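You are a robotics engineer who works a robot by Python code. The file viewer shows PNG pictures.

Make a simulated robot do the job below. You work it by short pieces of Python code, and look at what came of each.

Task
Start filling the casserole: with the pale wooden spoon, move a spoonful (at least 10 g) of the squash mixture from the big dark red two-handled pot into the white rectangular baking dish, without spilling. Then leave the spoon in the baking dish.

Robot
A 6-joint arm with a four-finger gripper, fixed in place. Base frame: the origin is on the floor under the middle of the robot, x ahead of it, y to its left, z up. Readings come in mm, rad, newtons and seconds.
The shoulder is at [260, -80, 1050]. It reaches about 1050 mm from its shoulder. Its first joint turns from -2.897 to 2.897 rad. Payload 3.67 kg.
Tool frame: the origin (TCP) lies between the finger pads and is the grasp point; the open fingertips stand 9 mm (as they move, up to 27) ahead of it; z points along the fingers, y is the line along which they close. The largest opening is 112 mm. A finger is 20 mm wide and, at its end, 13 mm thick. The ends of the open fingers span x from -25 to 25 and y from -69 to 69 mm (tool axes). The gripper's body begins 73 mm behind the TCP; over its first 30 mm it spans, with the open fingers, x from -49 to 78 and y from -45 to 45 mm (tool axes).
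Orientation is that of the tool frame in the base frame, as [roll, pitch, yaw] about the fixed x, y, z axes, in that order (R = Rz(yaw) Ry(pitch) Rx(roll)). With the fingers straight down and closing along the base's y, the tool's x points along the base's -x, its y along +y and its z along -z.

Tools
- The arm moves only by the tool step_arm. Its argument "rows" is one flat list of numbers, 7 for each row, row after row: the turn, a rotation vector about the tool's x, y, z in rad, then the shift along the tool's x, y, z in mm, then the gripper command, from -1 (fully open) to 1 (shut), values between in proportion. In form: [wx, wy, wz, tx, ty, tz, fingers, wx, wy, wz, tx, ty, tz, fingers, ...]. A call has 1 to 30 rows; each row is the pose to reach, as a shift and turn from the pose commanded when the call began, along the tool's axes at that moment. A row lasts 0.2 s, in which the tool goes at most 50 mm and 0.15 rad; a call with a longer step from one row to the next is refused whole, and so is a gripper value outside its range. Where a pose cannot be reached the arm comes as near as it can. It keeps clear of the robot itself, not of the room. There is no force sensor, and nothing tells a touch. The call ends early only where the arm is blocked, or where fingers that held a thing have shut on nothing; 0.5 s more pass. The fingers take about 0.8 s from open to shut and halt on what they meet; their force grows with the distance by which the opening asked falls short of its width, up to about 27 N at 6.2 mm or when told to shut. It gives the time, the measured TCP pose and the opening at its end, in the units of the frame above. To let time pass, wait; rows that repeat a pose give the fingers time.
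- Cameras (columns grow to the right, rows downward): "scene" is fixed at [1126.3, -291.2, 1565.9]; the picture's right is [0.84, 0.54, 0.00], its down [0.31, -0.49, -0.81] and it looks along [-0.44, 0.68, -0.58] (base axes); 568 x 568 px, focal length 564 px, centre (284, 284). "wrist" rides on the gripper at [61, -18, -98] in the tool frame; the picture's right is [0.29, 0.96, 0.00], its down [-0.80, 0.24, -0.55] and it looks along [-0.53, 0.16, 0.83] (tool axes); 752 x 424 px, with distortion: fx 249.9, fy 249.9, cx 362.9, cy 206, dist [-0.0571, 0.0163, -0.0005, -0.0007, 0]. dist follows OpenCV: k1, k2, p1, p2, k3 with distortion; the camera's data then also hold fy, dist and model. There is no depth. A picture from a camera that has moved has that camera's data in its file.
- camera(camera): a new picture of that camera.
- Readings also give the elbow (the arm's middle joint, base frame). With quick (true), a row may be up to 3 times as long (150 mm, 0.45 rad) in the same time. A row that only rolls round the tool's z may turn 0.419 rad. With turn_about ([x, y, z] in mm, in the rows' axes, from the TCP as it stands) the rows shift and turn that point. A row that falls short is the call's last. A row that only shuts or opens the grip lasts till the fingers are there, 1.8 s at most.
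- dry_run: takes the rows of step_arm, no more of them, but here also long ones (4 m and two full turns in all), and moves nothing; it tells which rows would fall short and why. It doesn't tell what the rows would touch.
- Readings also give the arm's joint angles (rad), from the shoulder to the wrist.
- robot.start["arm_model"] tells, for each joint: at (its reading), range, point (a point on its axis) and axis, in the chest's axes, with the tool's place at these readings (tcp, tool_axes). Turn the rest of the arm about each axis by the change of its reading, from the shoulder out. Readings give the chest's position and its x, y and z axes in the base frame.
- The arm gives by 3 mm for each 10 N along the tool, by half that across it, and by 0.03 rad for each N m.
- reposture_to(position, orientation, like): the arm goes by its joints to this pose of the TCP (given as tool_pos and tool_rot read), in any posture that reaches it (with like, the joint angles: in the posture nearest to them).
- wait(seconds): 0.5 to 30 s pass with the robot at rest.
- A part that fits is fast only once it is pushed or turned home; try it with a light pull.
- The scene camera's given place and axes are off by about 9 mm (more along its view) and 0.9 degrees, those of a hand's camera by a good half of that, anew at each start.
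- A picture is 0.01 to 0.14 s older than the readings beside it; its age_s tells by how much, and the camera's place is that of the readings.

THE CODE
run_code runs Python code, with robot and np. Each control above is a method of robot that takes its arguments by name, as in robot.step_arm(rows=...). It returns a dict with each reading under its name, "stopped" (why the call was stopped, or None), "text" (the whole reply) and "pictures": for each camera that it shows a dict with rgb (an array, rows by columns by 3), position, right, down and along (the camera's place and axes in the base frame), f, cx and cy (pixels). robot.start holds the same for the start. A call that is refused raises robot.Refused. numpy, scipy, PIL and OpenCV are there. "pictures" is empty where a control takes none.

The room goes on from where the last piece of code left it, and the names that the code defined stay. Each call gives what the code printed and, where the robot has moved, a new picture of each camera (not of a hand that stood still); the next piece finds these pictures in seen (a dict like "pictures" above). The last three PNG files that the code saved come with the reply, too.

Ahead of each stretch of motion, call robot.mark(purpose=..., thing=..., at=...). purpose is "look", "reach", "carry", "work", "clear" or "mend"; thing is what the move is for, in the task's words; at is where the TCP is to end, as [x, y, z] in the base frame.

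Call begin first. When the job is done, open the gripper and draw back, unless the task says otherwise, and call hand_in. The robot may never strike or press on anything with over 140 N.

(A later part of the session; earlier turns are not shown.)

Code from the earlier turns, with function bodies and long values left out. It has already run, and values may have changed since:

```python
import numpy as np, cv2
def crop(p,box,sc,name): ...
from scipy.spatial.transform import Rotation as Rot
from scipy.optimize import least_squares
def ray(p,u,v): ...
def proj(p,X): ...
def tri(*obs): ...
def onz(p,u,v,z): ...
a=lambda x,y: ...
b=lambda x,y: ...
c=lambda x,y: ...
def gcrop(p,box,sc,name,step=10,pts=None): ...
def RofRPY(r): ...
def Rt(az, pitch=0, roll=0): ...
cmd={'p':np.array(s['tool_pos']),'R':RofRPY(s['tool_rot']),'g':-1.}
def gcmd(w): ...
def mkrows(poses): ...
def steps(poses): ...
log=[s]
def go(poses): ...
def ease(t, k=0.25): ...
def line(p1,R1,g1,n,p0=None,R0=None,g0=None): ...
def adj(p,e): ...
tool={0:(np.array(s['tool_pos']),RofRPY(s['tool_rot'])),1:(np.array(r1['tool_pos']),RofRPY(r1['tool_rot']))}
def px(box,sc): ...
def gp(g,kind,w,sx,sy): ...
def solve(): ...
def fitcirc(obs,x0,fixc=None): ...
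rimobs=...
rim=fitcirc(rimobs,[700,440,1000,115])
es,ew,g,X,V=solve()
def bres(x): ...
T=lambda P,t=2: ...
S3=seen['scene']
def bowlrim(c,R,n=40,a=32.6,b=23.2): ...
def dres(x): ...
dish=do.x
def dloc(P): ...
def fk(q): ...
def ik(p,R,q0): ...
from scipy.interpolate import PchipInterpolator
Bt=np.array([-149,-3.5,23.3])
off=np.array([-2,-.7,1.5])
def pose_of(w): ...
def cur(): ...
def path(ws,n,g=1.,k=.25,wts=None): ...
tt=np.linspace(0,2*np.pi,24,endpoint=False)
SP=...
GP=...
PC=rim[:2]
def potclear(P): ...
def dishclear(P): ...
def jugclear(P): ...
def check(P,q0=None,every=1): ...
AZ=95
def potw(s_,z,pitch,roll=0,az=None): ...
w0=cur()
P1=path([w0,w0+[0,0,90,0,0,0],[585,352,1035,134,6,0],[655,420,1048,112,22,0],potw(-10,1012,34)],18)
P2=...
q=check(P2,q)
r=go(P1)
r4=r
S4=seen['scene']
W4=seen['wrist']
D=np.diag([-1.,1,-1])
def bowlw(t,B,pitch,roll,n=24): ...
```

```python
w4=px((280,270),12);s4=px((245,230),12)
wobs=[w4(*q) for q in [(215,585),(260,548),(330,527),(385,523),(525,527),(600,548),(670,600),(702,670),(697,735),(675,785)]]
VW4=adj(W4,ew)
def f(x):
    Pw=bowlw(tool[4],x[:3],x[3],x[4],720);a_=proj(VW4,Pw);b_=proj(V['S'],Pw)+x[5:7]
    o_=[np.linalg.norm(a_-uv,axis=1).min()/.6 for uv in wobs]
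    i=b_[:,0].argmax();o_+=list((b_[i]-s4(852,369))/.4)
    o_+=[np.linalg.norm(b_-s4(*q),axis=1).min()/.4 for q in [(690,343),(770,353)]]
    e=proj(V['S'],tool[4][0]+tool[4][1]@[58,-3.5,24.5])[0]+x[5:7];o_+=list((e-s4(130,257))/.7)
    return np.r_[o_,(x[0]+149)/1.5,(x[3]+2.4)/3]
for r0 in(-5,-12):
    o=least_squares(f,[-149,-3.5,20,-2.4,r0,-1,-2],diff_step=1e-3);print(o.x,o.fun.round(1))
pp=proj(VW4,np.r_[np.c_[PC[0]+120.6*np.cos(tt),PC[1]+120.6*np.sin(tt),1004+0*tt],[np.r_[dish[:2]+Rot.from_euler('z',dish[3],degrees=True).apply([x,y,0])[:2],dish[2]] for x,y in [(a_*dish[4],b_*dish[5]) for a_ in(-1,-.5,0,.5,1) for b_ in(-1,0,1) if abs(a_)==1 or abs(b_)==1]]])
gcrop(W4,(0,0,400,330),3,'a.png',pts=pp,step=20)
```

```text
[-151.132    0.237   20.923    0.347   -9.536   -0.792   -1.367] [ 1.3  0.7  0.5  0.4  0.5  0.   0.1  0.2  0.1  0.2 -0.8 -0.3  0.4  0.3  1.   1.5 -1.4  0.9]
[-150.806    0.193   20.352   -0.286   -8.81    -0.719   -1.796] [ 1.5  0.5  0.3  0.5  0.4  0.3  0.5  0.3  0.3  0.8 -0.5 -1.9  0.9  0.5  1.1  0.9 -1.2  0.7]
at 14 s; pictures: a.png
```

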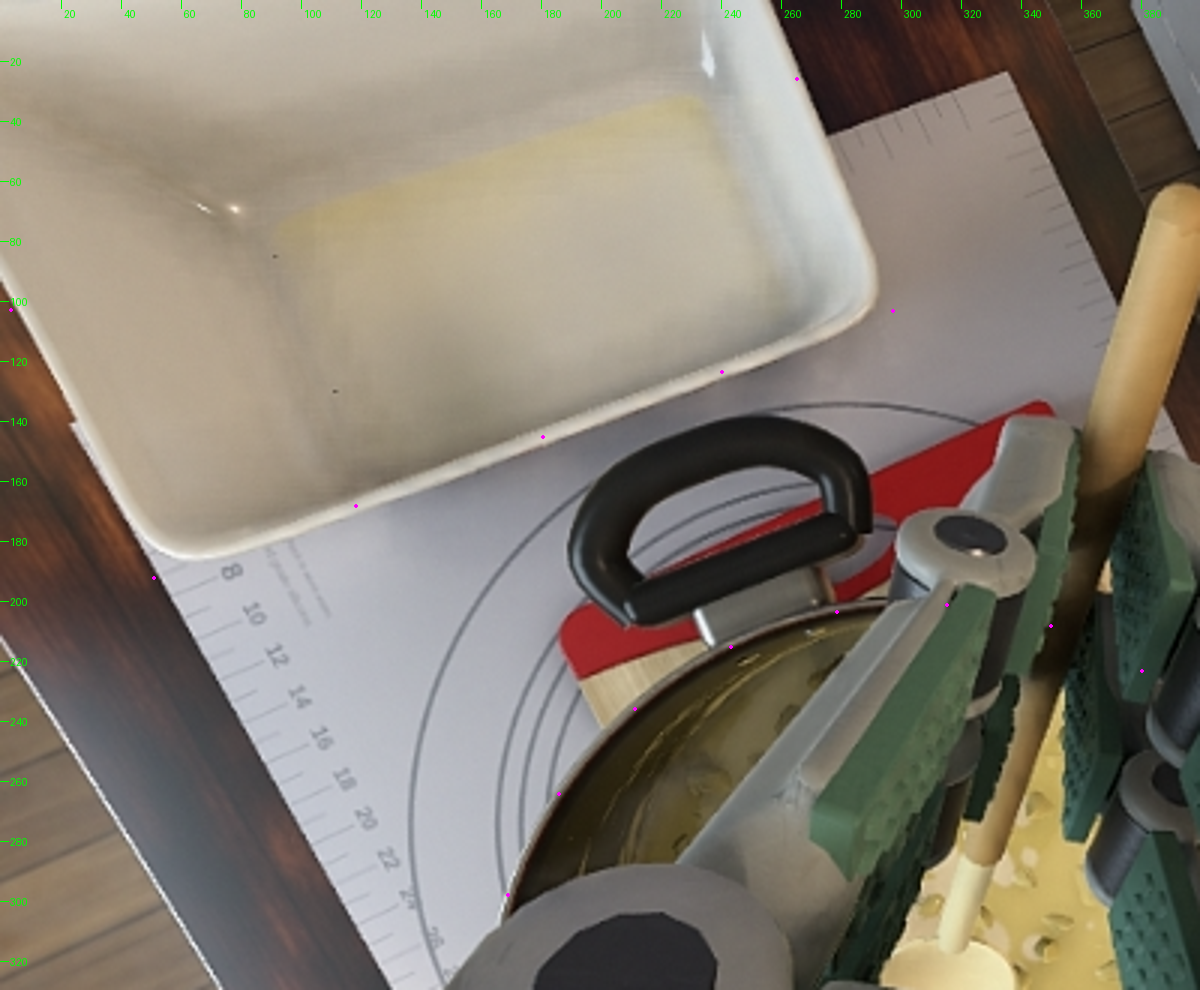

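```python
Bt=np.array([-150.5,0,20.7]);off=np.array([-1.4,.6,-.8]);RO=9.5;AZ=104
SP=np.r_[[[x,-3.5-(x-58)*.017,24.5+(x-58)*.035,5.7] for x in np.linspace(-115,58,40)],[[Bt[0]+32.6*k*np.cos(t),Bt[1]+23.2*k*np.sin(t),Bt[2]+9*np.sqrt(1-k*k)+.5*k*np.cos(t)+3.8*k*np.sin(t),.5] for t in tt for k in (1,.85,.5)]]
w0=cur();print(w0)
P2=path([w0,potw(2,952,38,RO,103),potw(28,918,37,RO),potw(70,912,31.5,RO)],18,wts=[1,1.3,1.8])
print(steps(P2));q=check(P2)
P3=path([potw(70,912,31.5,RO),potw(73,927,27,RO),potw(73,950,21,RO),potw(72,975,14,RO),potw(62,1027,1,RO)],18)
q=check(P3,q)
print(robot.dry_run(rows=mkrows(P2))['text'])
```

```text
[ 699.271  459.716 1011.017   95.      34.       0.   ]
(np.float64(13.527493347711149), 0.03834605687627893)
0 [ 699.  460. 1009.] tcp [ 710.  347. 1111.] [-0.99  0.78  0.    1.   -0.36  1.83 -0.68] 1e-26 pot 60 69 dish 188 184 jug 316
1 [ 700.  460. 1004.] tcp [ 712.  349. 1106.] [-0.99  0.8   0.    0.98 -0.36  1.85 -0.69] 5e-27 pot 57 64 dish 184 180 jug 312
2 [700. 460. 995.] tcp [ 716.  351. 1099.] [-0.99  0.83  0.    0.94 -0.36  1.88 -0.72] 4e-26 pot 51 56 dish 178 174 jug 308
3 [701. 462. 983.] tcp [ 721.  355. 1089.] [-0.98  0.88  0.    0.88 -0.36  1.91 -0.75] 4e-26 pot 43 46 dish 170 167 jug 302
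4 [701. 464. 969.] tcp [ 725.  359. 1077.] [-0.98  0.94  0.    0.82 -0.36  1.95 -0.78] 4e-26 pot 35 35 dish 161 158 jug 296
5 [701. 467. 957.] tcp [ 728.  364. 1065.] [-0.98  0.97  0.    0.78 -0.36  1.97 -0.8 ] 1e-25 pot 28 25 dish 154 150 jug 292
6 [701. 470. 946.] tcp [ 728.  368. 1055.] [-0.98  0.99  0.    0.78 -0.36  1.95 -0.8 ] 3e-26 pot 21 20 dish 147 142 jug 290
7 [700. 476. 935.] tcp [ 728.  373. 1043.] [-0.99  1.01  0.    0.77 -0.36  1.94 -0.79] 3e-26 pot 15 22 dish 141 137 jug 289
8 [698. 483. 925.] tcp [ 726.  380. 1033.] [-0.99  1.03  0.    0.76 -0.36  1.93 -0.79] 3e-26 pot 11 22 dish 136 135 jug 292
9 [695. 490. 919.] tcp [ 725.  387. 1026.] [-1.    1.05  0.    0.73 -0.35  1.93 -0.79] 2e-26 pot 9 13 dish 135 135 jug 295
10 [694. 497. 917.] tcp [ 723.  393. 1023.] [-1.01  1.06  0.    0.7  -0.34  1.94 -0.79] 4e-26 pot 9 10 dish 136 138 jug 299
11 [692. 505. 915.] tcp [ 722.  399. 1020.] [-1.01  1.08  0.    0.67 -0.33  1.95 -0.79] 2e-26 pot 8 11 dish 137 141 jug 302
12 [690. 512. 914.] tcp [ 720.  405. 1017.] [-1.01  1.09  0.    0.65 -0.32  1.95 -0.78] 1e-26 pot 7 14 dish 138 144 jug 306
13 [688. 520. 913.] tcp [ 719.  410. 1014.] [-1.01  1.1   0.    0.63 -0.31  1.94 -0.78] 1e-26 pot 6 19 dish 139 147 jug 309
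14 [687. 526. 912.] tcp [ 718.  415. 1011.] [-1.02  1.1   0.    0.62 -0.29  1.94 -0.78] 2e-26 pot 6 24 dish 140 149 jug 312
15 [685. 530. 912.] tcp [ 717.  418. 1009.] [-1.02  1.11  0.    0.61 -0.28  1.93 -0.78] 9e-27 pot 6 28 dish 141 151 jug 314
16 [685. 533. 912.] tcp [ 717.  420. 1008.] [-1.02  1.11  0.    0.61 -0.28  1.93 -0.78] 2e-26 pot 6 30 dish 142 152 jug 315
17 [685. 534. 912.] tcp [ 716.  421. 1008.] [-1.02  1.11  0.    0.61 -0.27  1.93 -0.78] 8e-26 pot 6 30 dish 142 153 jug 316
0 [685. 534. 913.] tcp [ 716.  420. 1008.] [-1.02  1.1   0.    0.61 -0.27  1.93 -0.78] 3e-26 pot 7 30 dish 142 153 jug 316
1 [684. 535. 915.] tcp [ 717.  420. 1009.] [-1.01  1.09  0.    0.63 -0.26  1.91 -0.78] 3e-26 pot 8 30 dish 142 152 jug 315
2 [684. 536. 919.] tcp [ 717.  419. 1011.] [-1.01  1.07  0.    0.66 -0.25  1.89 -0.78] 2e-26 pot 7 29 dish 141 152 jug 314
3 [684. 537. 925.] tcp [ 717.  417. 1013.] [-1.    1.04  0.    0.7  -0.23  1.85 -0.79] 3e-26 pot 7 28 dish 139 151 jug 313
4 [684. 537. 933.] tcp [ 718.  414. 1016.] [-0.99  1.01  0.    0.74 -0.2   1.81 -0.79] 3e-26 pot 6 25 dish 137 150 jug 311
5 [684. 537. 942.] tcp [ 719.  411. 1020.] [-0.98  0.97  0.    0.79 -0.18  1.78 -0.8 ] 3e-26 pot 7 23 dish 136 149 jug 308
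6 [684. 537. 951.] tcp [ 719.  408. 1023.] [-0.97  0.94  0.    0.82 -0.15  1.74 -0.81] 5e-26 pot 7 20 dish 134 148 jug 303
7 [684. 537. 959.] tcp [ 720.  405. 1026.] [-0.96  0.92  0.    0.86 -0.13  1.7  -0.82] 2e-26 pot 7 18 dish 132 147 jug 299
8 [684. 536. 967.] tcp [ 721.  402. 1029.] [-0.95  0.89  0.    0.89 -0.1   1.67 -0.84] 9e-26 pot 6 17 dish 130 146 jug 294
9 [684. 536. 975.] tcp [ 722.  400. 1031.] [-0.93  0.86  0.    0.92 -0.08  1.64 -0.85] 4e-26 pot 7 15 dish 129 145 jug 290
10 [684. 535. 984.] tcp [ 722.  397. 1034.] [-0.92  0.84  0.    0.95 -0.05  1.61 -0.87] 3e-26 pot 7 14 dish 127 144 jug 286
11 [685. 534. 992.] tcp [ 723.  394. 1037.] [-0.91  0.82  0.    0.98 -0.03  1.58 -0.89] 1e-25 pot 8 13 dish 126 143 jug 281
12 [ 685.  532. 1001.] tcp [ 724.  391. 1040.] [-0.9   0.79  0.    1.01  0.    1.55 -0.91] 9e-27 pot 10 13 dish 125 143 jug 277
13 [ 685.  530. 1010.] tcp [ 725.  387. 1044.] [-0.88  0.77  0.    1.03  0.03  1.52 -0.93] 3e-26 pot 11 13 dish 124 142 jug 273
14 [ 686.  529. 1017.] tcp [ 725.  385. 1046.] [-0.87  0.75  0.    1.05  0.05  1.5  -0.95] 1e-25 pot 13 14 dish 123 142 jug 270
15 [ 686.  527. 1023.] tcp [ 726.  383. 1048.] [-0.86  0.74  0.    1.06  0.07  1.49 -0.96] 8e-28 pot 14 15 dish 122 141 jug 268
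16 [ 686.  526. 1026.] tcp [ 726.  382. 1050.] [-0.86  0.74  0.    1.07  0.08  1.48 -0.97] 2e-26 pot 15 16 dish 122 141 jug 266
17 [ 687.  526. 1027.] tcp [ 726.  381. 1050.] [-0.85  0.73  0.    1.07  0.08  1.48 -0.97] 3e-26 pot 15 16 dish 122 141 jug 266
every row is in reach
at 14 s; pictures: scene, wrist
```

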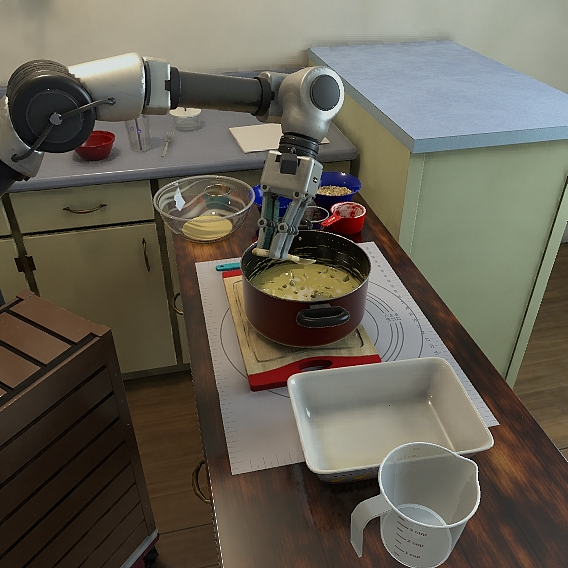

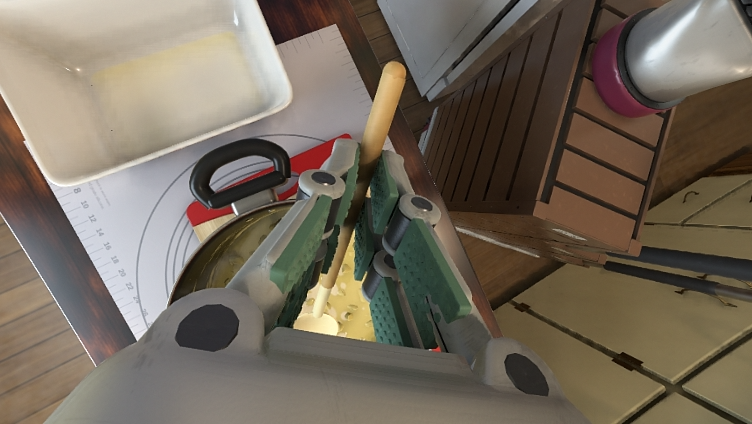

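```python
P2=path([w0,potw(7,952,36.5,RO,103),potw(32,919,36,RO),potw(70,912.5,31.5,RO)],18,wts=[1,1.3,1.8])
q=check(P2,every=3)
robot.mark(purpose='work',thing='squash mixture in the pot',at=[float(x) for x in (P2[-1][0]+off)])
r=go(P2);r5=r
```

```text
0 [ 699.  460. 1009.] tcp [ 710.  347. 1111.] [-0.99  0.78  0.    1.   -0.36  1.83 -0.68] 2e-26 pot 60 69 dish 188 184 jug 316
3 [700. 463. 985.] tcp [ 720.  355. 1089.] [-0.98  0.87  0.    0.9  -0.35  1.89 -0.74] 3e-26 pot 44 46 dish 170 167 jug 303
6 [700. 474. 949.] tcp [ 728.  369. 1055.] [-0.98  0.98  0.    0.78 -0.35  1.94 -0.8 ] 9e-27 pot 22 22 dish 147 143 jug 290
9 [695. 492. 922.] tcp [ 725.  387. 1027.] [-1.    1.04  0.    0.74 -0.34  1.92 -0.79] 1e-26 pot 9 13 dish 134 136 jug 295
12 [690. 513. 915.] tcp [ 720.  405. 1017.] [-1.01  1.08  0.    0.66 -0.31  1.94 -0.78] 4e-26 pot 8 15 dish 138 144 jug 306
15 [685. 530. 913.] tcp [ 717.  418. 1010.] [-1.02  1.1   0.    0.61 -0.28  1.93 -0.78] 4e-26 pot 7 28 dish 142 151 jug 314
17 [685. 534. 913.] tcp [ 716.  421. 1009.] [-1.02  1.11  0.    0.6  -0.27  1.93 -0.78] 4e-26 pot 7 30 dish 143 153 jug 316
t: 17.4
tool_pos: [715.3, 419.8, 1010.6]
tool_rot: [2.977, -0.56, -1.327]
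width: 10.8
joint angles: [-1.021, 1.093, 0.0, 0.632, -0.279, 1.927, -0.775]
elbow: [465.2, 256.9, 1211.0]
joints allow a turn about the tool's z of: [3.665, -2.094]
chest position: [261.9, 1.3, 1049.3]
chest axes: [[1.0, 0.0, -0.0015], [0.0, 1.0, -0.0013], [0.0015, 0.0013, 1.0]]
stopped None err [-2.465 -0.183  1.256] [-0.01  -0.003  0.   ]
at 17 s; pictures: scene, wrist
```

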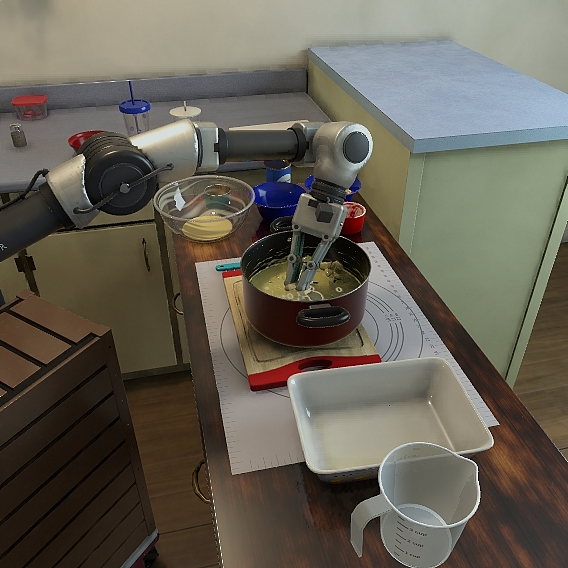

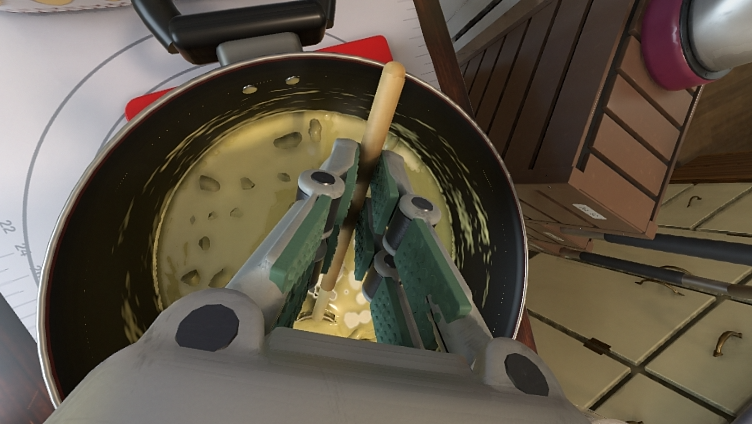

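```python
S5=seen['scene'];W5=seen['wrist'];tool[5]=(np.array(r5['tool_pos']),RofRPY(r5['tool_rot']))
print(tool[5][0]+tool[5][1]@Bt, bowlw(tool[5],Bt,-1,-9.5)[:,2].max())
gcrop(W5,(280,260,380,345),10,'a.png')
gcrop(S5,(260,240,360,310),10,'b.png')
V['W5']=adj(W5,ew)
t2=np.linspace(0,2*np.pi,72)
pp=proj(V['W5'],np.r_[np.c_[PC[0]+120.6*np.cos(t2),PC[1]+120.6*np.sin(t2),1004+0*t2],np.c_[PC[0]+117*np.cos(t2),PC[1]+117*np.sin(t2),925+0*t2]])
gcrop(W5,(20,20,560,424),2,'c.png',pts=pp,step=20)
```

```text
[683.847 532.196 913.355] 930.1938246535227
at 17 s; pictures: a.png, b.png, c.png
```

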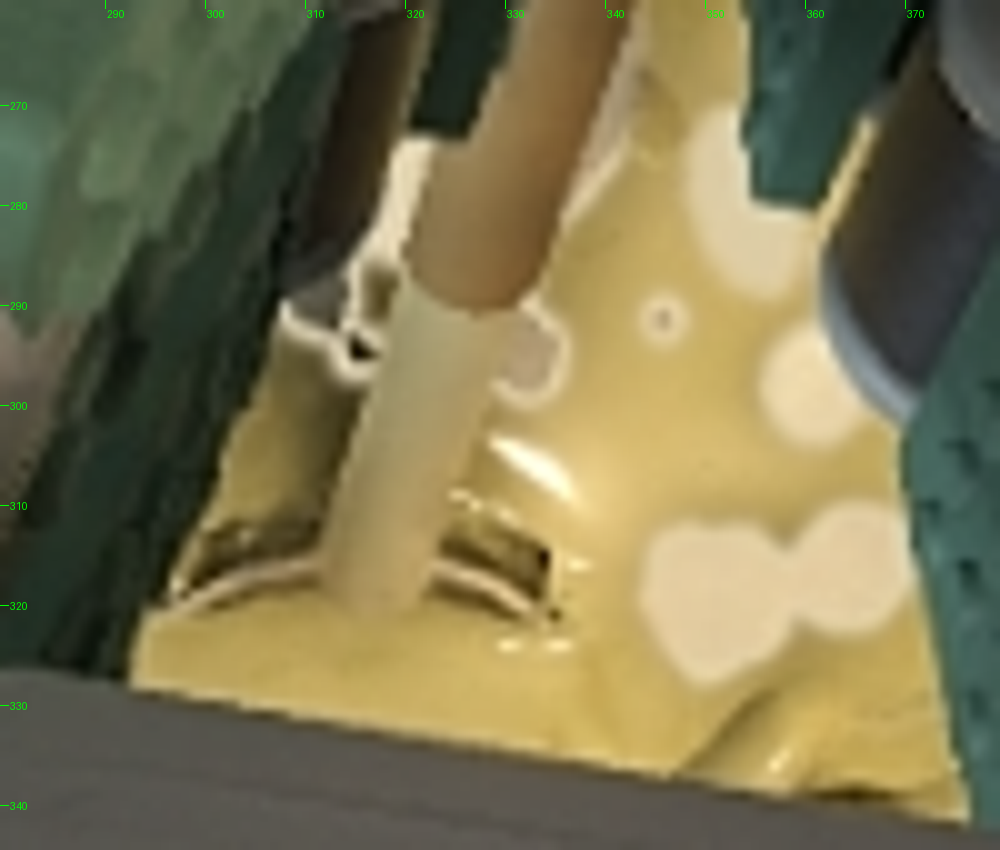

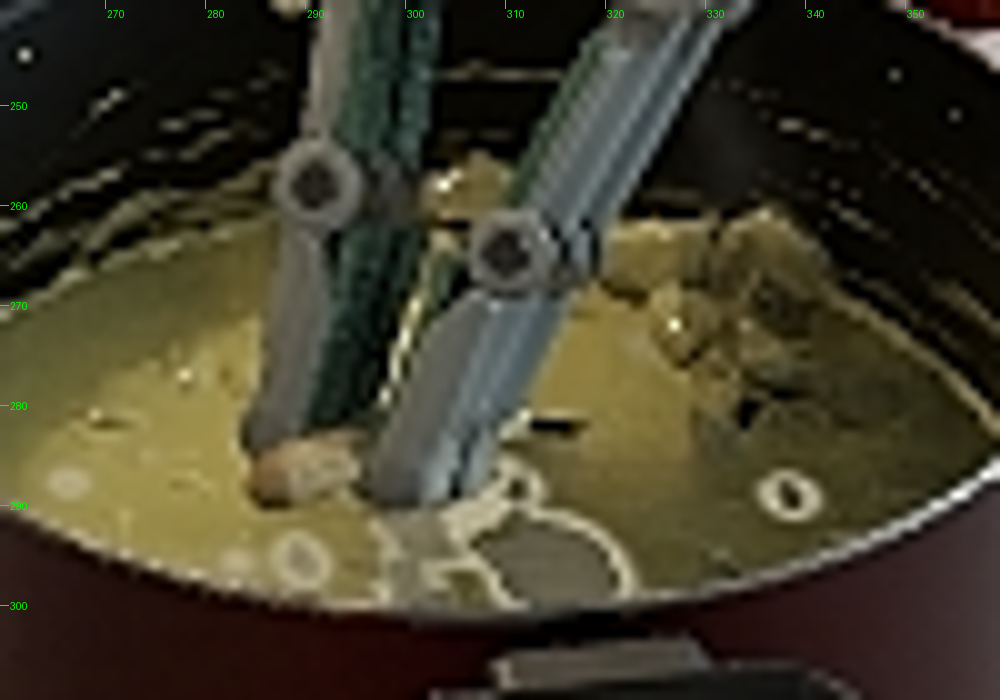

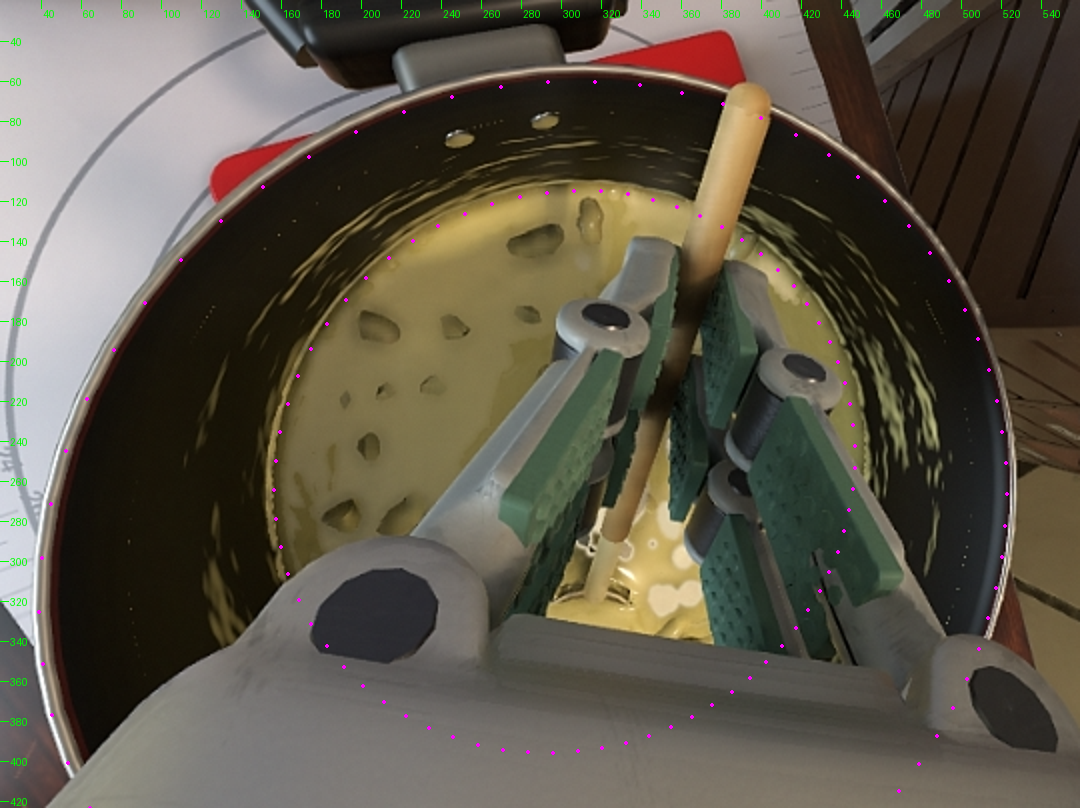

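```python
w5=px((20,20),2)
ro5=[('W5',w5(*q)) for q in [(42,600),(62,430),(130,297),(250,178),(400,102),(560,70),(700,82),(830,132),(940,235),(1000,360),(1012,480),(996,610),(70,760)]]
V['W4']=VW4;w4b=px((0,0),3)
ro4=[('W4',w4b(*q)) for q in [(503,900),(550,795),(630,707),(730,644),(850,604)]]
rim2=fitcirc(rimobs+ro5+ro4,[700,466,1005,121])
# outer silhouettes only
rim3=fitcirc([o_ for o_ in rimobs if o_[0]!='S']+ro5+ro4,[700,466,1005,121])
e=tool[5][0]+tool[5][1]@[58,-3.5,24.5];print(e,np.linalg.norm(e[:2]-rim2[:2]))
```

```text
[ 701.861  463.141 1005.946  120.131] [-1.5 -2.  -1.2  0.2  0.9 -1.2 -0.1  1.   0.4  1.6  1.4  0.  -2.4 -1.3 -1.  -2.5 -1.8 -1.6 -1.4 -0.8 -0.7 -1.9  1.5  1.5  1.5  0.1  0.3  3.4  1.9
 -0.4 -0.8  0.7  1.1  0.7 -0.4 -0.5  0.3  2.1  2.5  2.  -0.5  0.1 -0.3  0.2  0.6 -0.2 -1.1 -0.6]
[ 701.561  462.982 1006.195  120.01 ] [-2.  -0.9 -0.6 -2.2 -1.6 -1.5 -1.8 -1.3 -1.3 -2.4  1.6  1.6  1.4  0.   0.1  3.2  1.7 -0.4 -0.5  1.   1.4  0.9 -0.3 -0.4  0.2  1.9  2.2  1.6 -1.
 -0.4 -0.1  0.5  0.9  0.  -0.9 -0.5]
[ 729.79   359.223 1020.446] 107.60631066666218
at 17 s; pictures: none, as the robot has not moved
```

```python
PC=np.array([701.7,463.5]);off=np.array([-2,0,.5])
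def potclear(P):
    rr=np.linalg.norm(P[:,:2]-PC,axis=1);z=P[:,2]
    wall=np.hypot(rr-120,np.maximum(z-1005,0))-2
    return np.where(rr<120,np.minimum(wall,z-887),wall)
w0=cur();print(w0)
P3=path([w0,potw(73,928,27,RO),potw(73,950,21.5,RO),potw(72,975,14.5,RO),potw(62,1030,0,RO)],20,wts=[1.5,1.2,1,1])
q=check(P3,every=2)
r=go(P3);r6=r
```

```text
[683.987 533.316 913.8   104.     31.5     9.5  ]
0 [684. 533. 914.] tcp [ 716.  420. 1010.] [-1.02  1.1   0.    0.62 -0.27  1.93 -0.78] 2e-26 pot 9 33 dish 143 153 jug 316
2 [684. 534. 917.] tcp [ 716.  418. 1011.] [-1.01  1.08  0.    0.65 -0.26  1.9  -0.78] 2e-26 pot 9 32 dish 141 152 jug 315
4 [684. 534. 926.] tcp [ 717.  415. 1014.] [-1.    1.04  0.    0.71 -0.23  1.85 -0.79] 2e-26 pot 7 29 dish 139 150 jug 312
6 [684. 534. 940.] tcp [ 719.  410. 1020.] [-0.98  0.98  0.    0.78 -0.19  1.79 -0.8 ] 2e-26 pot 7 25 dish 136 148 jug 308
8 [684. 534. 956.] tcp [ 720.  404. 1026.] [-0.96  0.92  0.    0.85 -0.15  1.72 -0.82] 8e-27 pot 8 21 dish 133 147 jug 300
10 [684. 533. 973.] tcp [ 721.  398. 1032.] [-0.94  0.87  0.    0.92 -0.09  1.65 -0.85] 7e-26 pot 8 17 dish 129 144 jug 291
12 [685. 532. 990.] tcp [ 723.  393. 1037.] [-0.91  0.82  0.    0.98 -0.04  1.59 -0.88] 2e-26 pot 8 14 dish 126 143 jug 282
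14 [ 685.  529. 1007.] tcp [ 724.  386. 1043.] [-0.88  0.77  0.    1.03  0.02  1.53 -0.93] 6e-26 pot 10 13 dish 123 141 jug 273
16 [ 686.  526. 1022.] tcp [ 726.  381. 1048.] [-0.86  0.74  0.    1.07  0.07  1.49 -0.96] 4e-26 pot 13 14 dish 121 140 jug 267
18 [ 687.  524. 1029.] tcp [ 726.  379. 1050.] [-0.85  0.72  0.    1.09  0.09  1.47 -0.98] 2e-26 pot 14 15 dish 120 140 jug 263
19 [ 687.  524. 1030.] tcp [ 726.  378. 1050.] [-0.85  0.72  0.    1.09  0.09  1.47 -0.99] 4e-26 pot 14 15 dish 120 140 jug 263
t: 24.8
tool_pos: [726.5, 378.6, 1050.9]
tool_rot: [2.978, 0.003, -1.324]
width: 10.8
joint angles: [-0.85, 0.712, 0.0, 1.1, 0.093, 1.463, -0.983]
elbow: [464.9, 151.9, 1344.2]
joints allow a turn about the tool's z of: [3.84, -1.92]
chest position: [261.9, 0.9, 1049.3]
chest axes: [[1.0, 0.0, -0.0016], [0.0, 1.0, -0.0009], [0.0016, 0.0009, 1.0]]
stopped None err [-1.925  0.145  0.984] [ 0.003 -0.001  0.002]
at 25 s; pictures: scene, wrist
```

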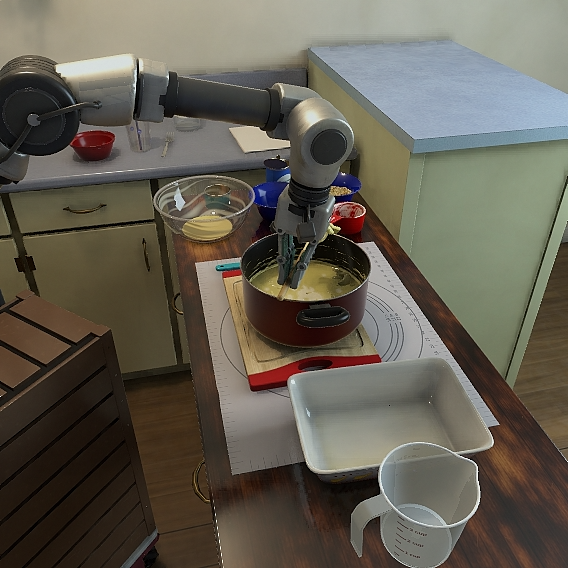

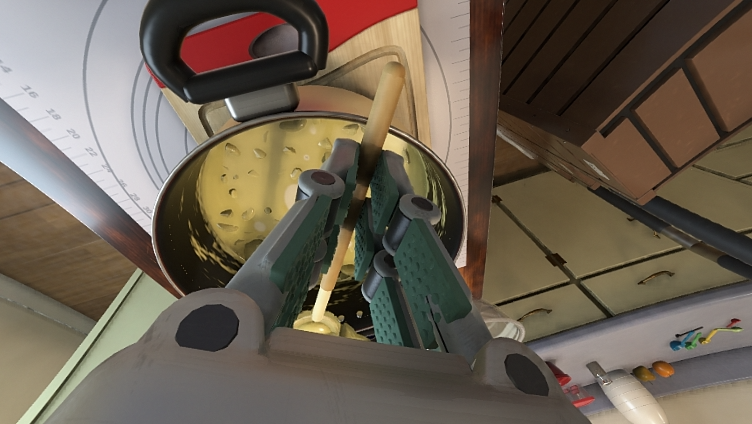

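```python
S6=seen['scene'];W6=seen['wrist'];tool[6]=(np.array(r6['tool_pos']),RofRPY(r6['tool_rot']))
gcrop(W6,(280,260,380,345),10,'a.png')
gcrop(S6,(280,200,360,270),12,'b.png',pts=proj(V['S'],bowlw(tool[6],Bt,-1,-9.5)))
gcrop(S6,(230,190,390,330),6,'c.png')
```

```text
at 25 s; pictures: a.png, b.png, c.png
```

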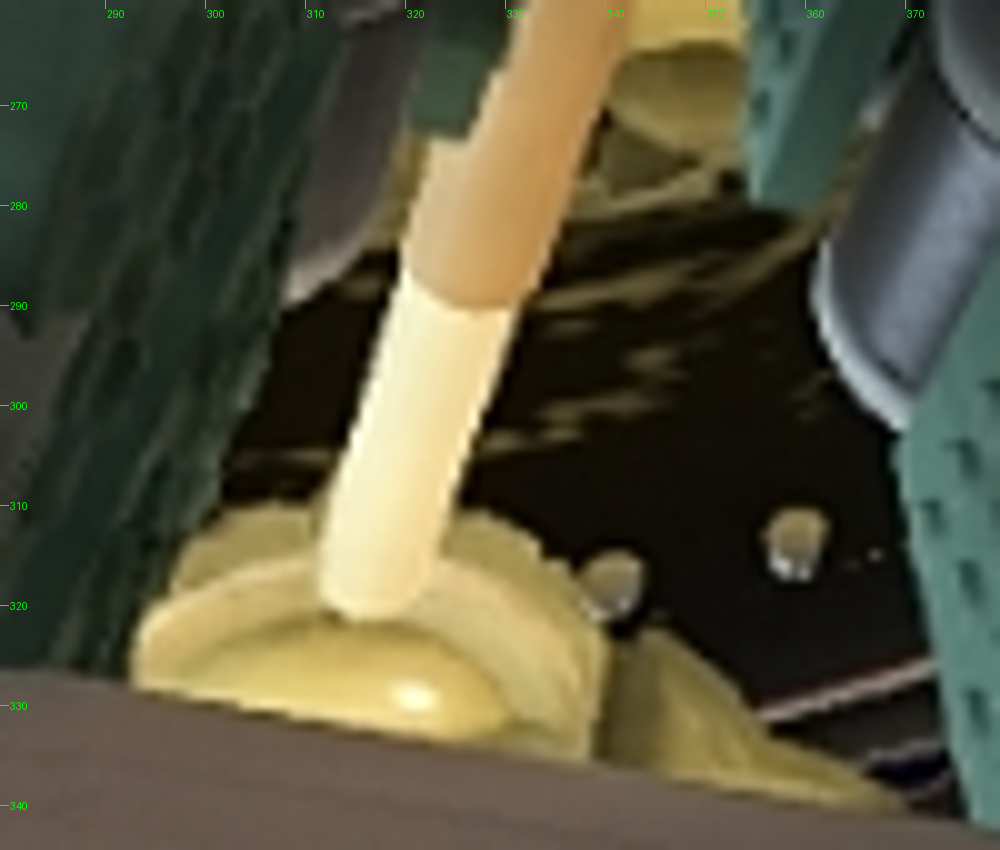

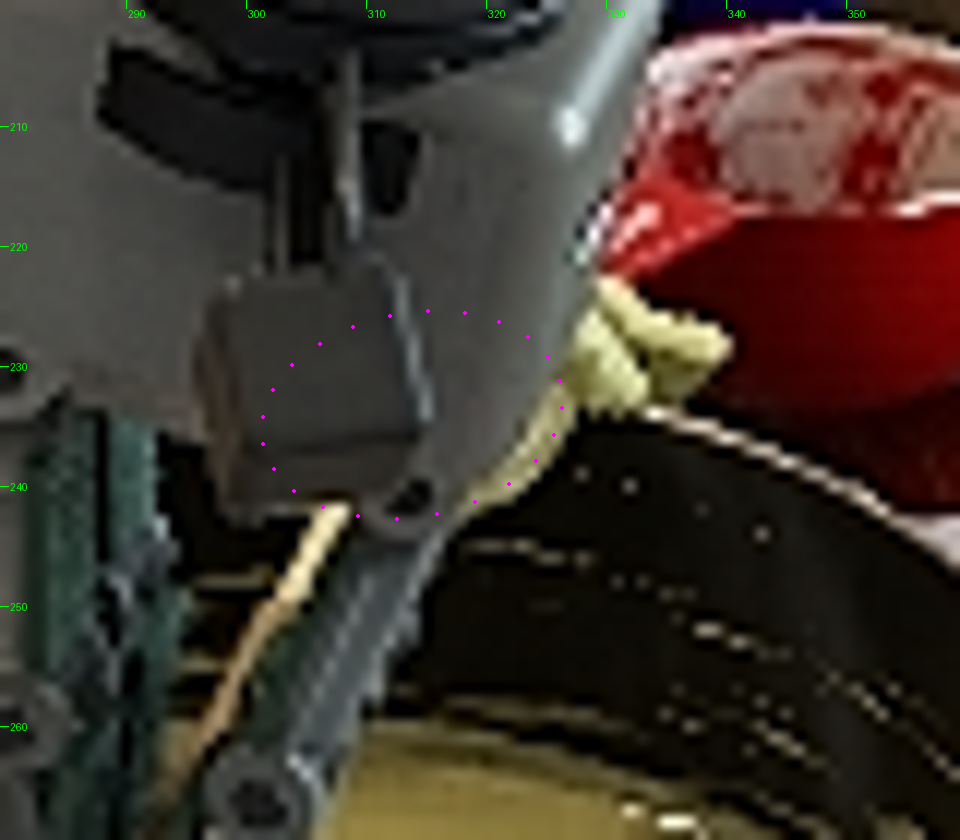

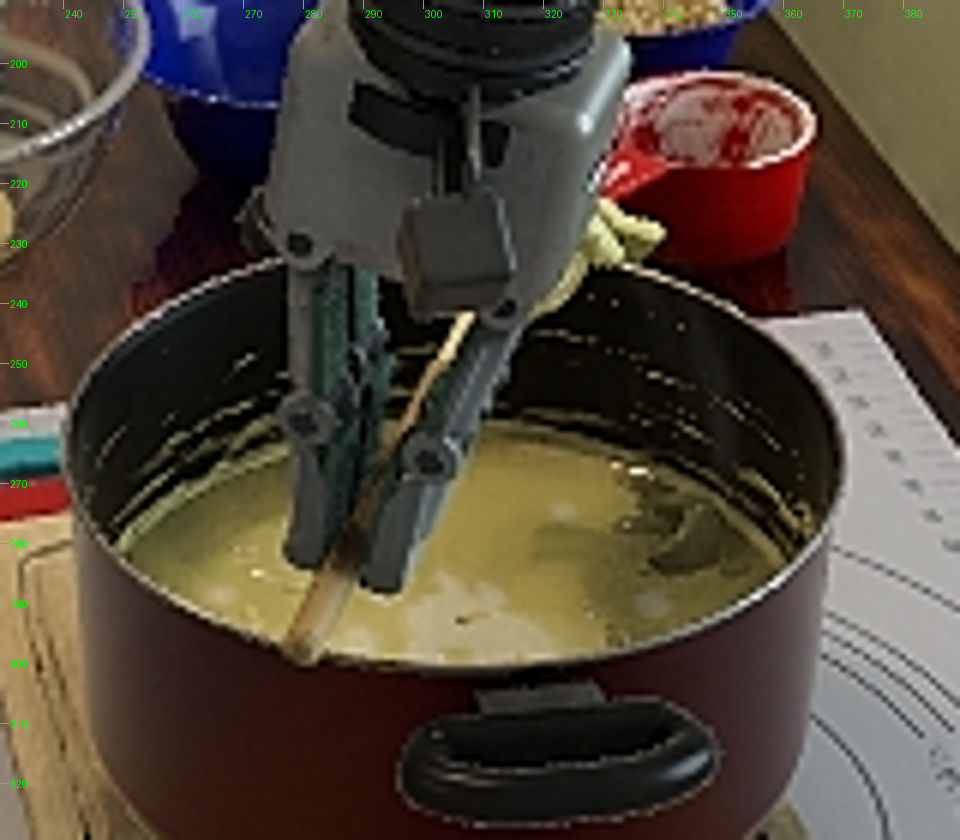

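```python
r=robot.wait(seconds=2);print(r['t'])
S7=robot.camera(camera='scene')['pictures']['scene'];W7=robot.camera(camera='wrist')['pictures']['wrist']
gcrop(W7,(280,260,380,345),10,'a.png')
gcrop(S7,(230,190,390,330),6,'c.png')
```

```text
29.8
at 30 s; pictures: scene, wrist, a.png, c.png
```

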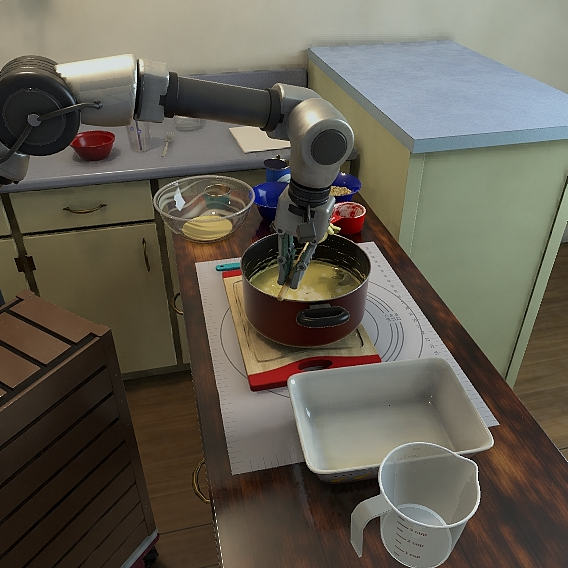

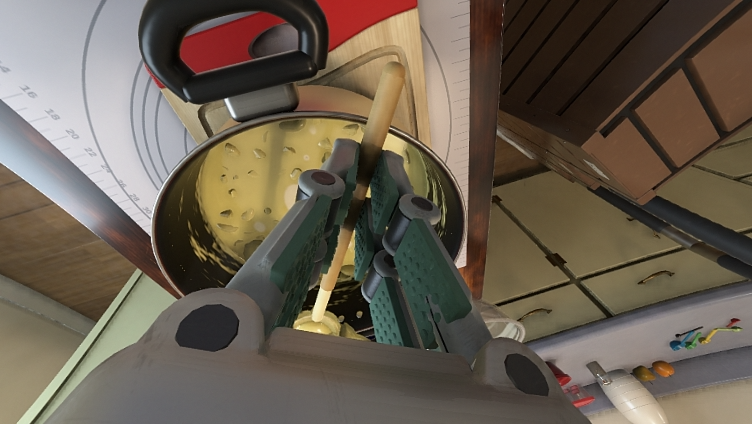

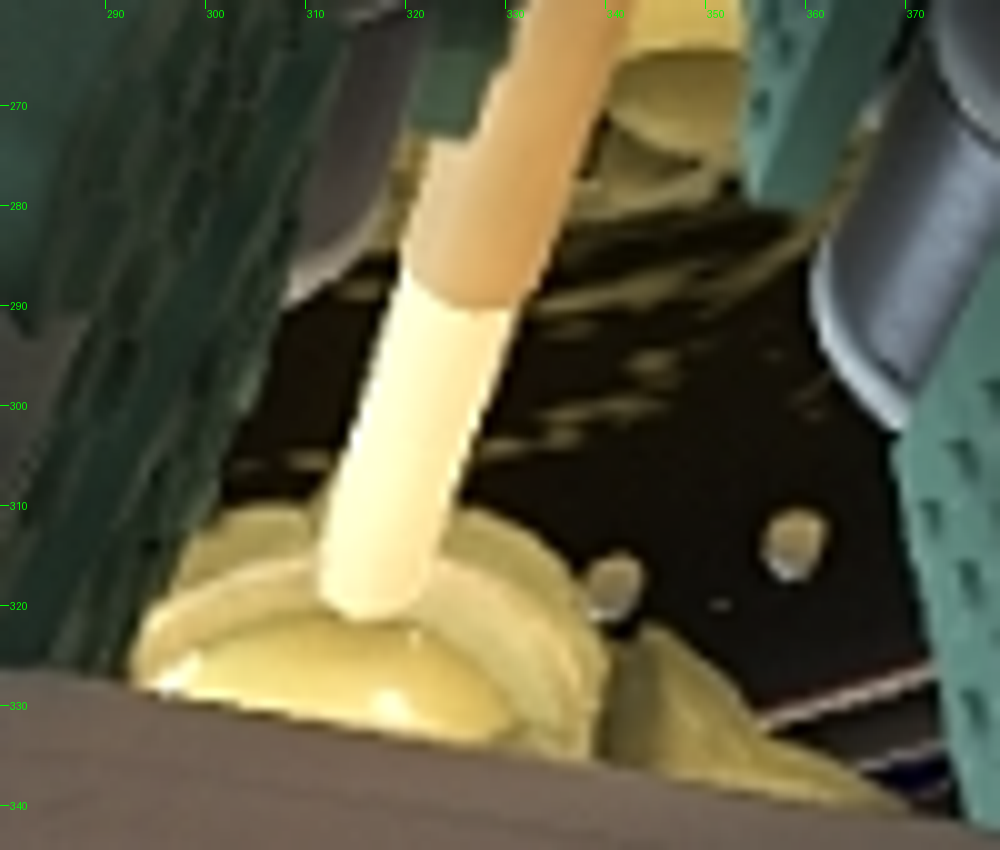

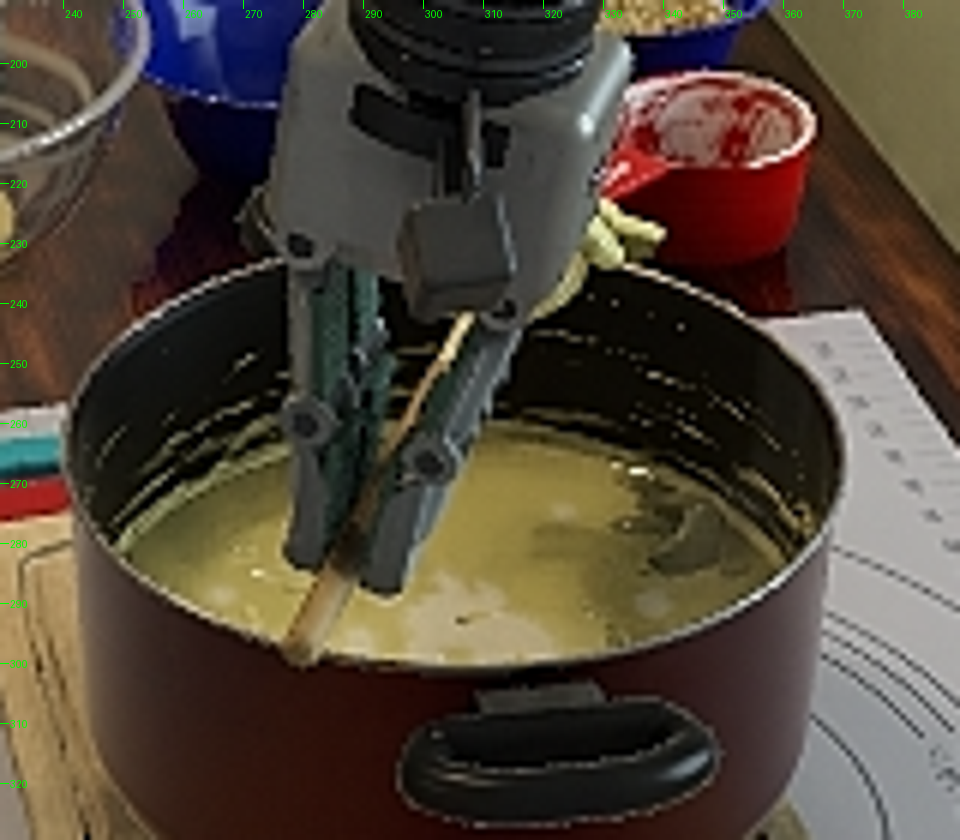

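```python
w0=cur()
P4=path([w0,[732,436,1048,78,0,RO]],12,k=.35)
q=check(P4,every=3)
robot.mark(purpose='carry',thing='spoonful of squash mixture',at=[float(x) for x in (P4[-1][0]+off)])
r=go(P4);r8=r
S8=robot.camera(camera='scene')['pictures']['scene'];W8=robot.camera(camera='wrist')['pictures']['wrist'];tool[8]=(np.array(r['tool_pos']),RofRPY(r['tool_rot']))
gcrop(W8,(280,260,380,345),10,'a.png')
gcrop(S8,(285,220,365,285),13,'b.png')
gcrop(S8,(285,220,365,285),13,'c.png',pts=proj(V['S'],bowlw(tool[8],Bt,-1,-9.5)))
```

```text
0 [ 687.  522. 1030.] tcp [ 726.  377. 1051.] [-0.84  0.72  0.    1.1   0.1   1.46 -0.98] 3e-26 pot 14 15 dish 120 139 jug 263
3 [ 698.  502. 1034.] tcp [ 721.  354. 1055.] [-0.82  0.66  0.    1.19  0.11  1.42 -0.91] 9e-27 pot 19 26 dish 119 131 jug 261
6 [ 715.  469. 1041.] tcp [ 712.  318. 1062.] [-0.79  0.57  0.    1.33  0.12  1.36 -0.78] 3e-26 pot 27 26 dish 130 127 jug 269
9 [ 729.  441. 1047.] tcp [ 705.  293. 1067.] [-0.76  0.5   0.    1.42  0.14  1.32 -0.67] 2e-26 pot 34 43 dish 142 133 jug 282
11 [ 732.  436. 1048.] tcp [ 704.  288. 1068.] [-0.75  0.49  0.    1.44  0.14  1.31 -0.65] 2e-26 pot 35 46 dish 144 135 jug 285
t: 32.5
tool_pos: [704.8, 286.2, 1068.9]
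tool_rot: [2.974, -0.007, -1.777]
width: 10.8
joint angles: [-0.756, 0.487, 0.0, 1.438, 0.136, 1.319, -0.649]
elbow: [429.8, 80.7, 1405.4]
joints allow a turn about the tool's z of: [3.665, -2.269]
chest position: [261.8, 0.1, 1048.4]
chest axes: [[1.0, 0.0, -0.0016], [0.0, 1.0, -0.0006], [0.0016, 0.0006, 1.0]]
stopped None err [-1.251 -1.878  0.984] [-0.006  0.003  0.003]
at 33 s; pictures: scene, wrist, a.png, b.png, c.png
```

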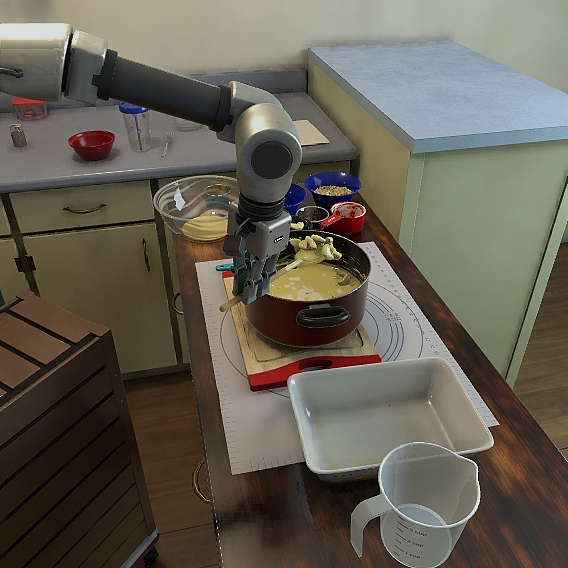

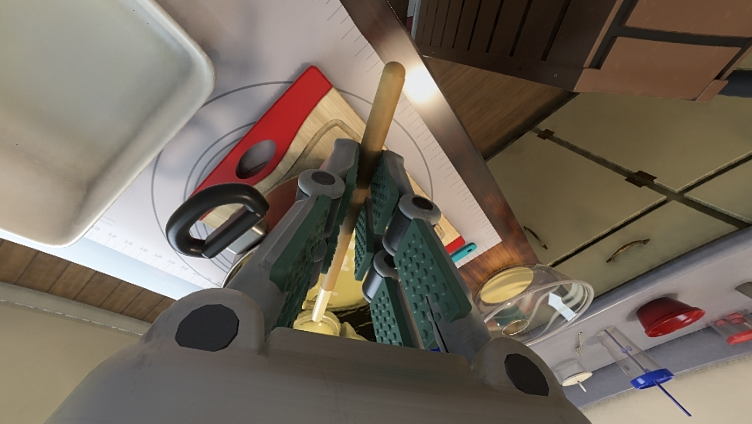

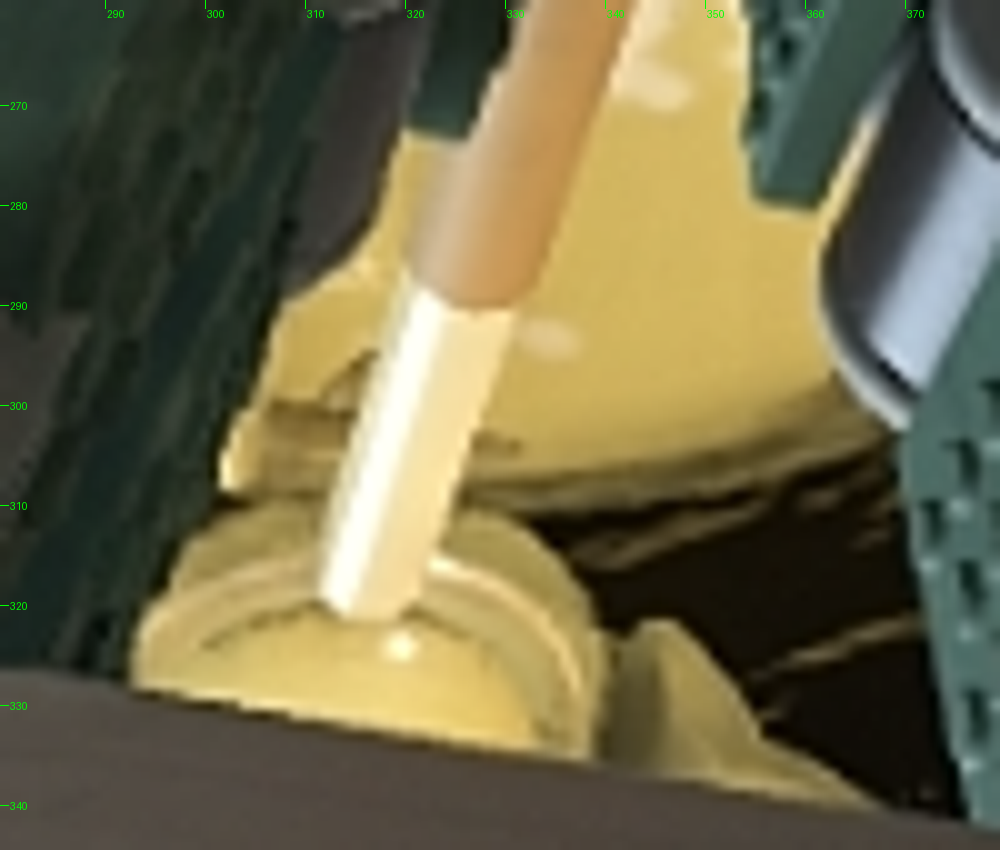

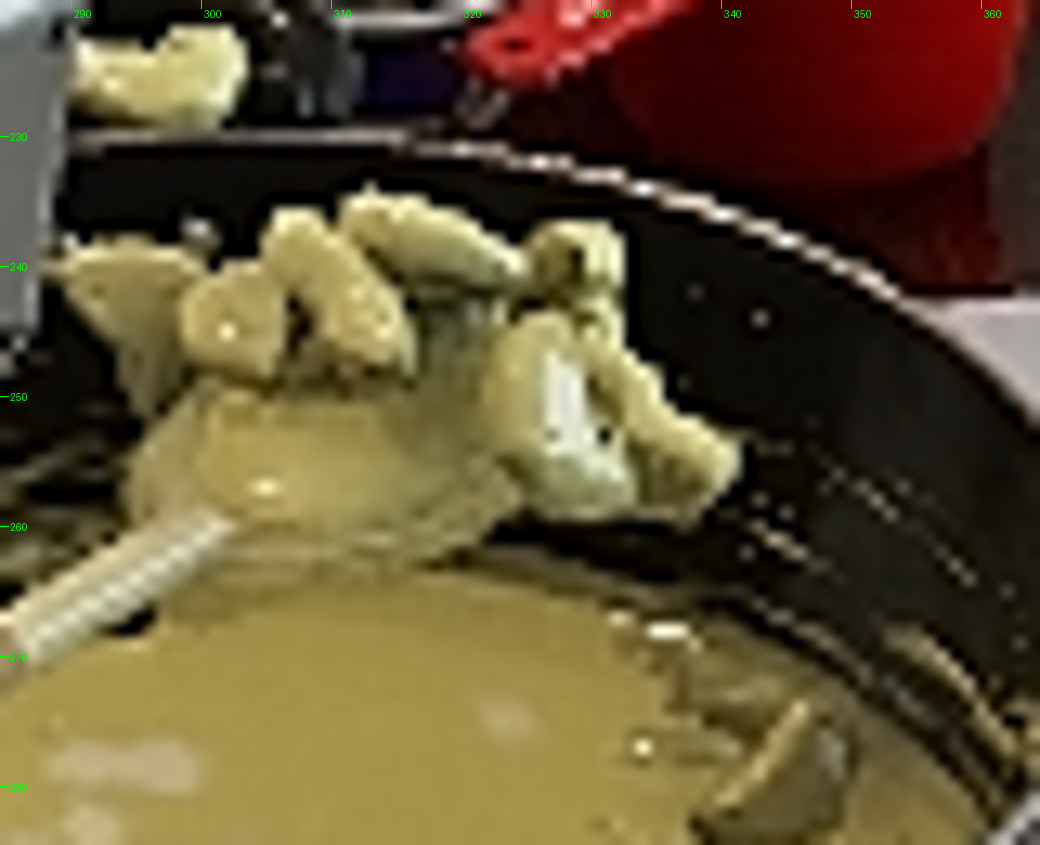

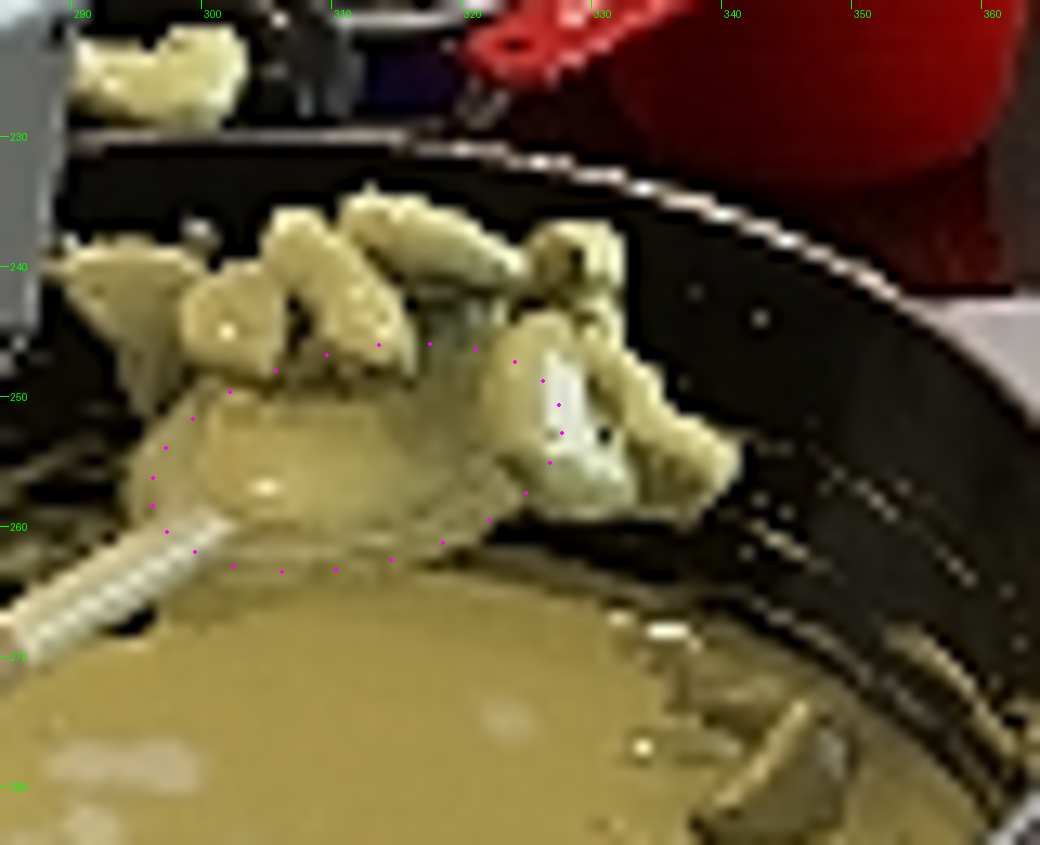

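```python
ims=[robot.camera(camera='scene') for _ in range(6)];print([i['t'] for i in ims if 't' in i])
S9=dict(ims[-1]['pictures']['scene']);S9['rgb']=np.mean([i['pictures']['scene']['rgb'] for i in ims],0).astype(np.uint8)
gcrop(S9,(265,200,350,275),12,'a.png')
gcrop(S3,(265,200,350,275),12,'b.png')
for z in (880,990,1000,1010,1050,1070,1090):
    P=onz(V['S'],297,226,z);d=P[:2]-PC;print(P,np.linalg.norm(d),np.degrees(np.arctan2(d[1],d[0])),'tool',tool[8][1].T@(P-tool[8][0])-Bt,proj(adj(W8,ew),P),proj(adj(W7,ew),P))
gcrop(W8,(330,270,480,360),7,'c.png')
```

```text
[]
[508.544 765.472 880.   ] 358.4640678323271 122.60498462216287 tool [-279.748  255.152  211.001] [[414.034 326.176]] [[344.25 331.53]]
[606.872 595.957 990.   ] 162.90282202494438 125.59951495213122 tool [-133.19   144.213   81.707] [[398.908 342.831]] [[347.133 338.234]]
[ 615.811  580.547 1000.   ] 145.17900619869644 126.27139239164876 tool [-119.867  134.128   69.953] [[396.683 345.27 ]] [[347.592 339.3  ]]
[ 624.749  565.136 1010.   ] 127.4807033596864 127.12997189337673 tool [-106.543  124.043   58.199] [[394.217 347.97 ]] [[348.113 340.509]]
[ 660.505  503.495 1050.   ] 57.41592107530533 135.84708108130155 tool [-53.249  83.701  11.183] [[380.943 362.446]] [[351.143 347.541]]
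[ 678.383  472.674 1070.   ] 25.05685437921814 158.5238844289502 tool [-26.602  63.53  -12.325] [[371.122 373.103]] [[353.671 353.399]]
[ 696.261  441.853 1090.   ] 22.32016563989462 -104.10486706299368 tool [  0.044  43.359 -35.833] [[357.575 387.74 ]] [[357.648 362.601]]
at 36 s; pictures: a.png, b.png, c.png
```

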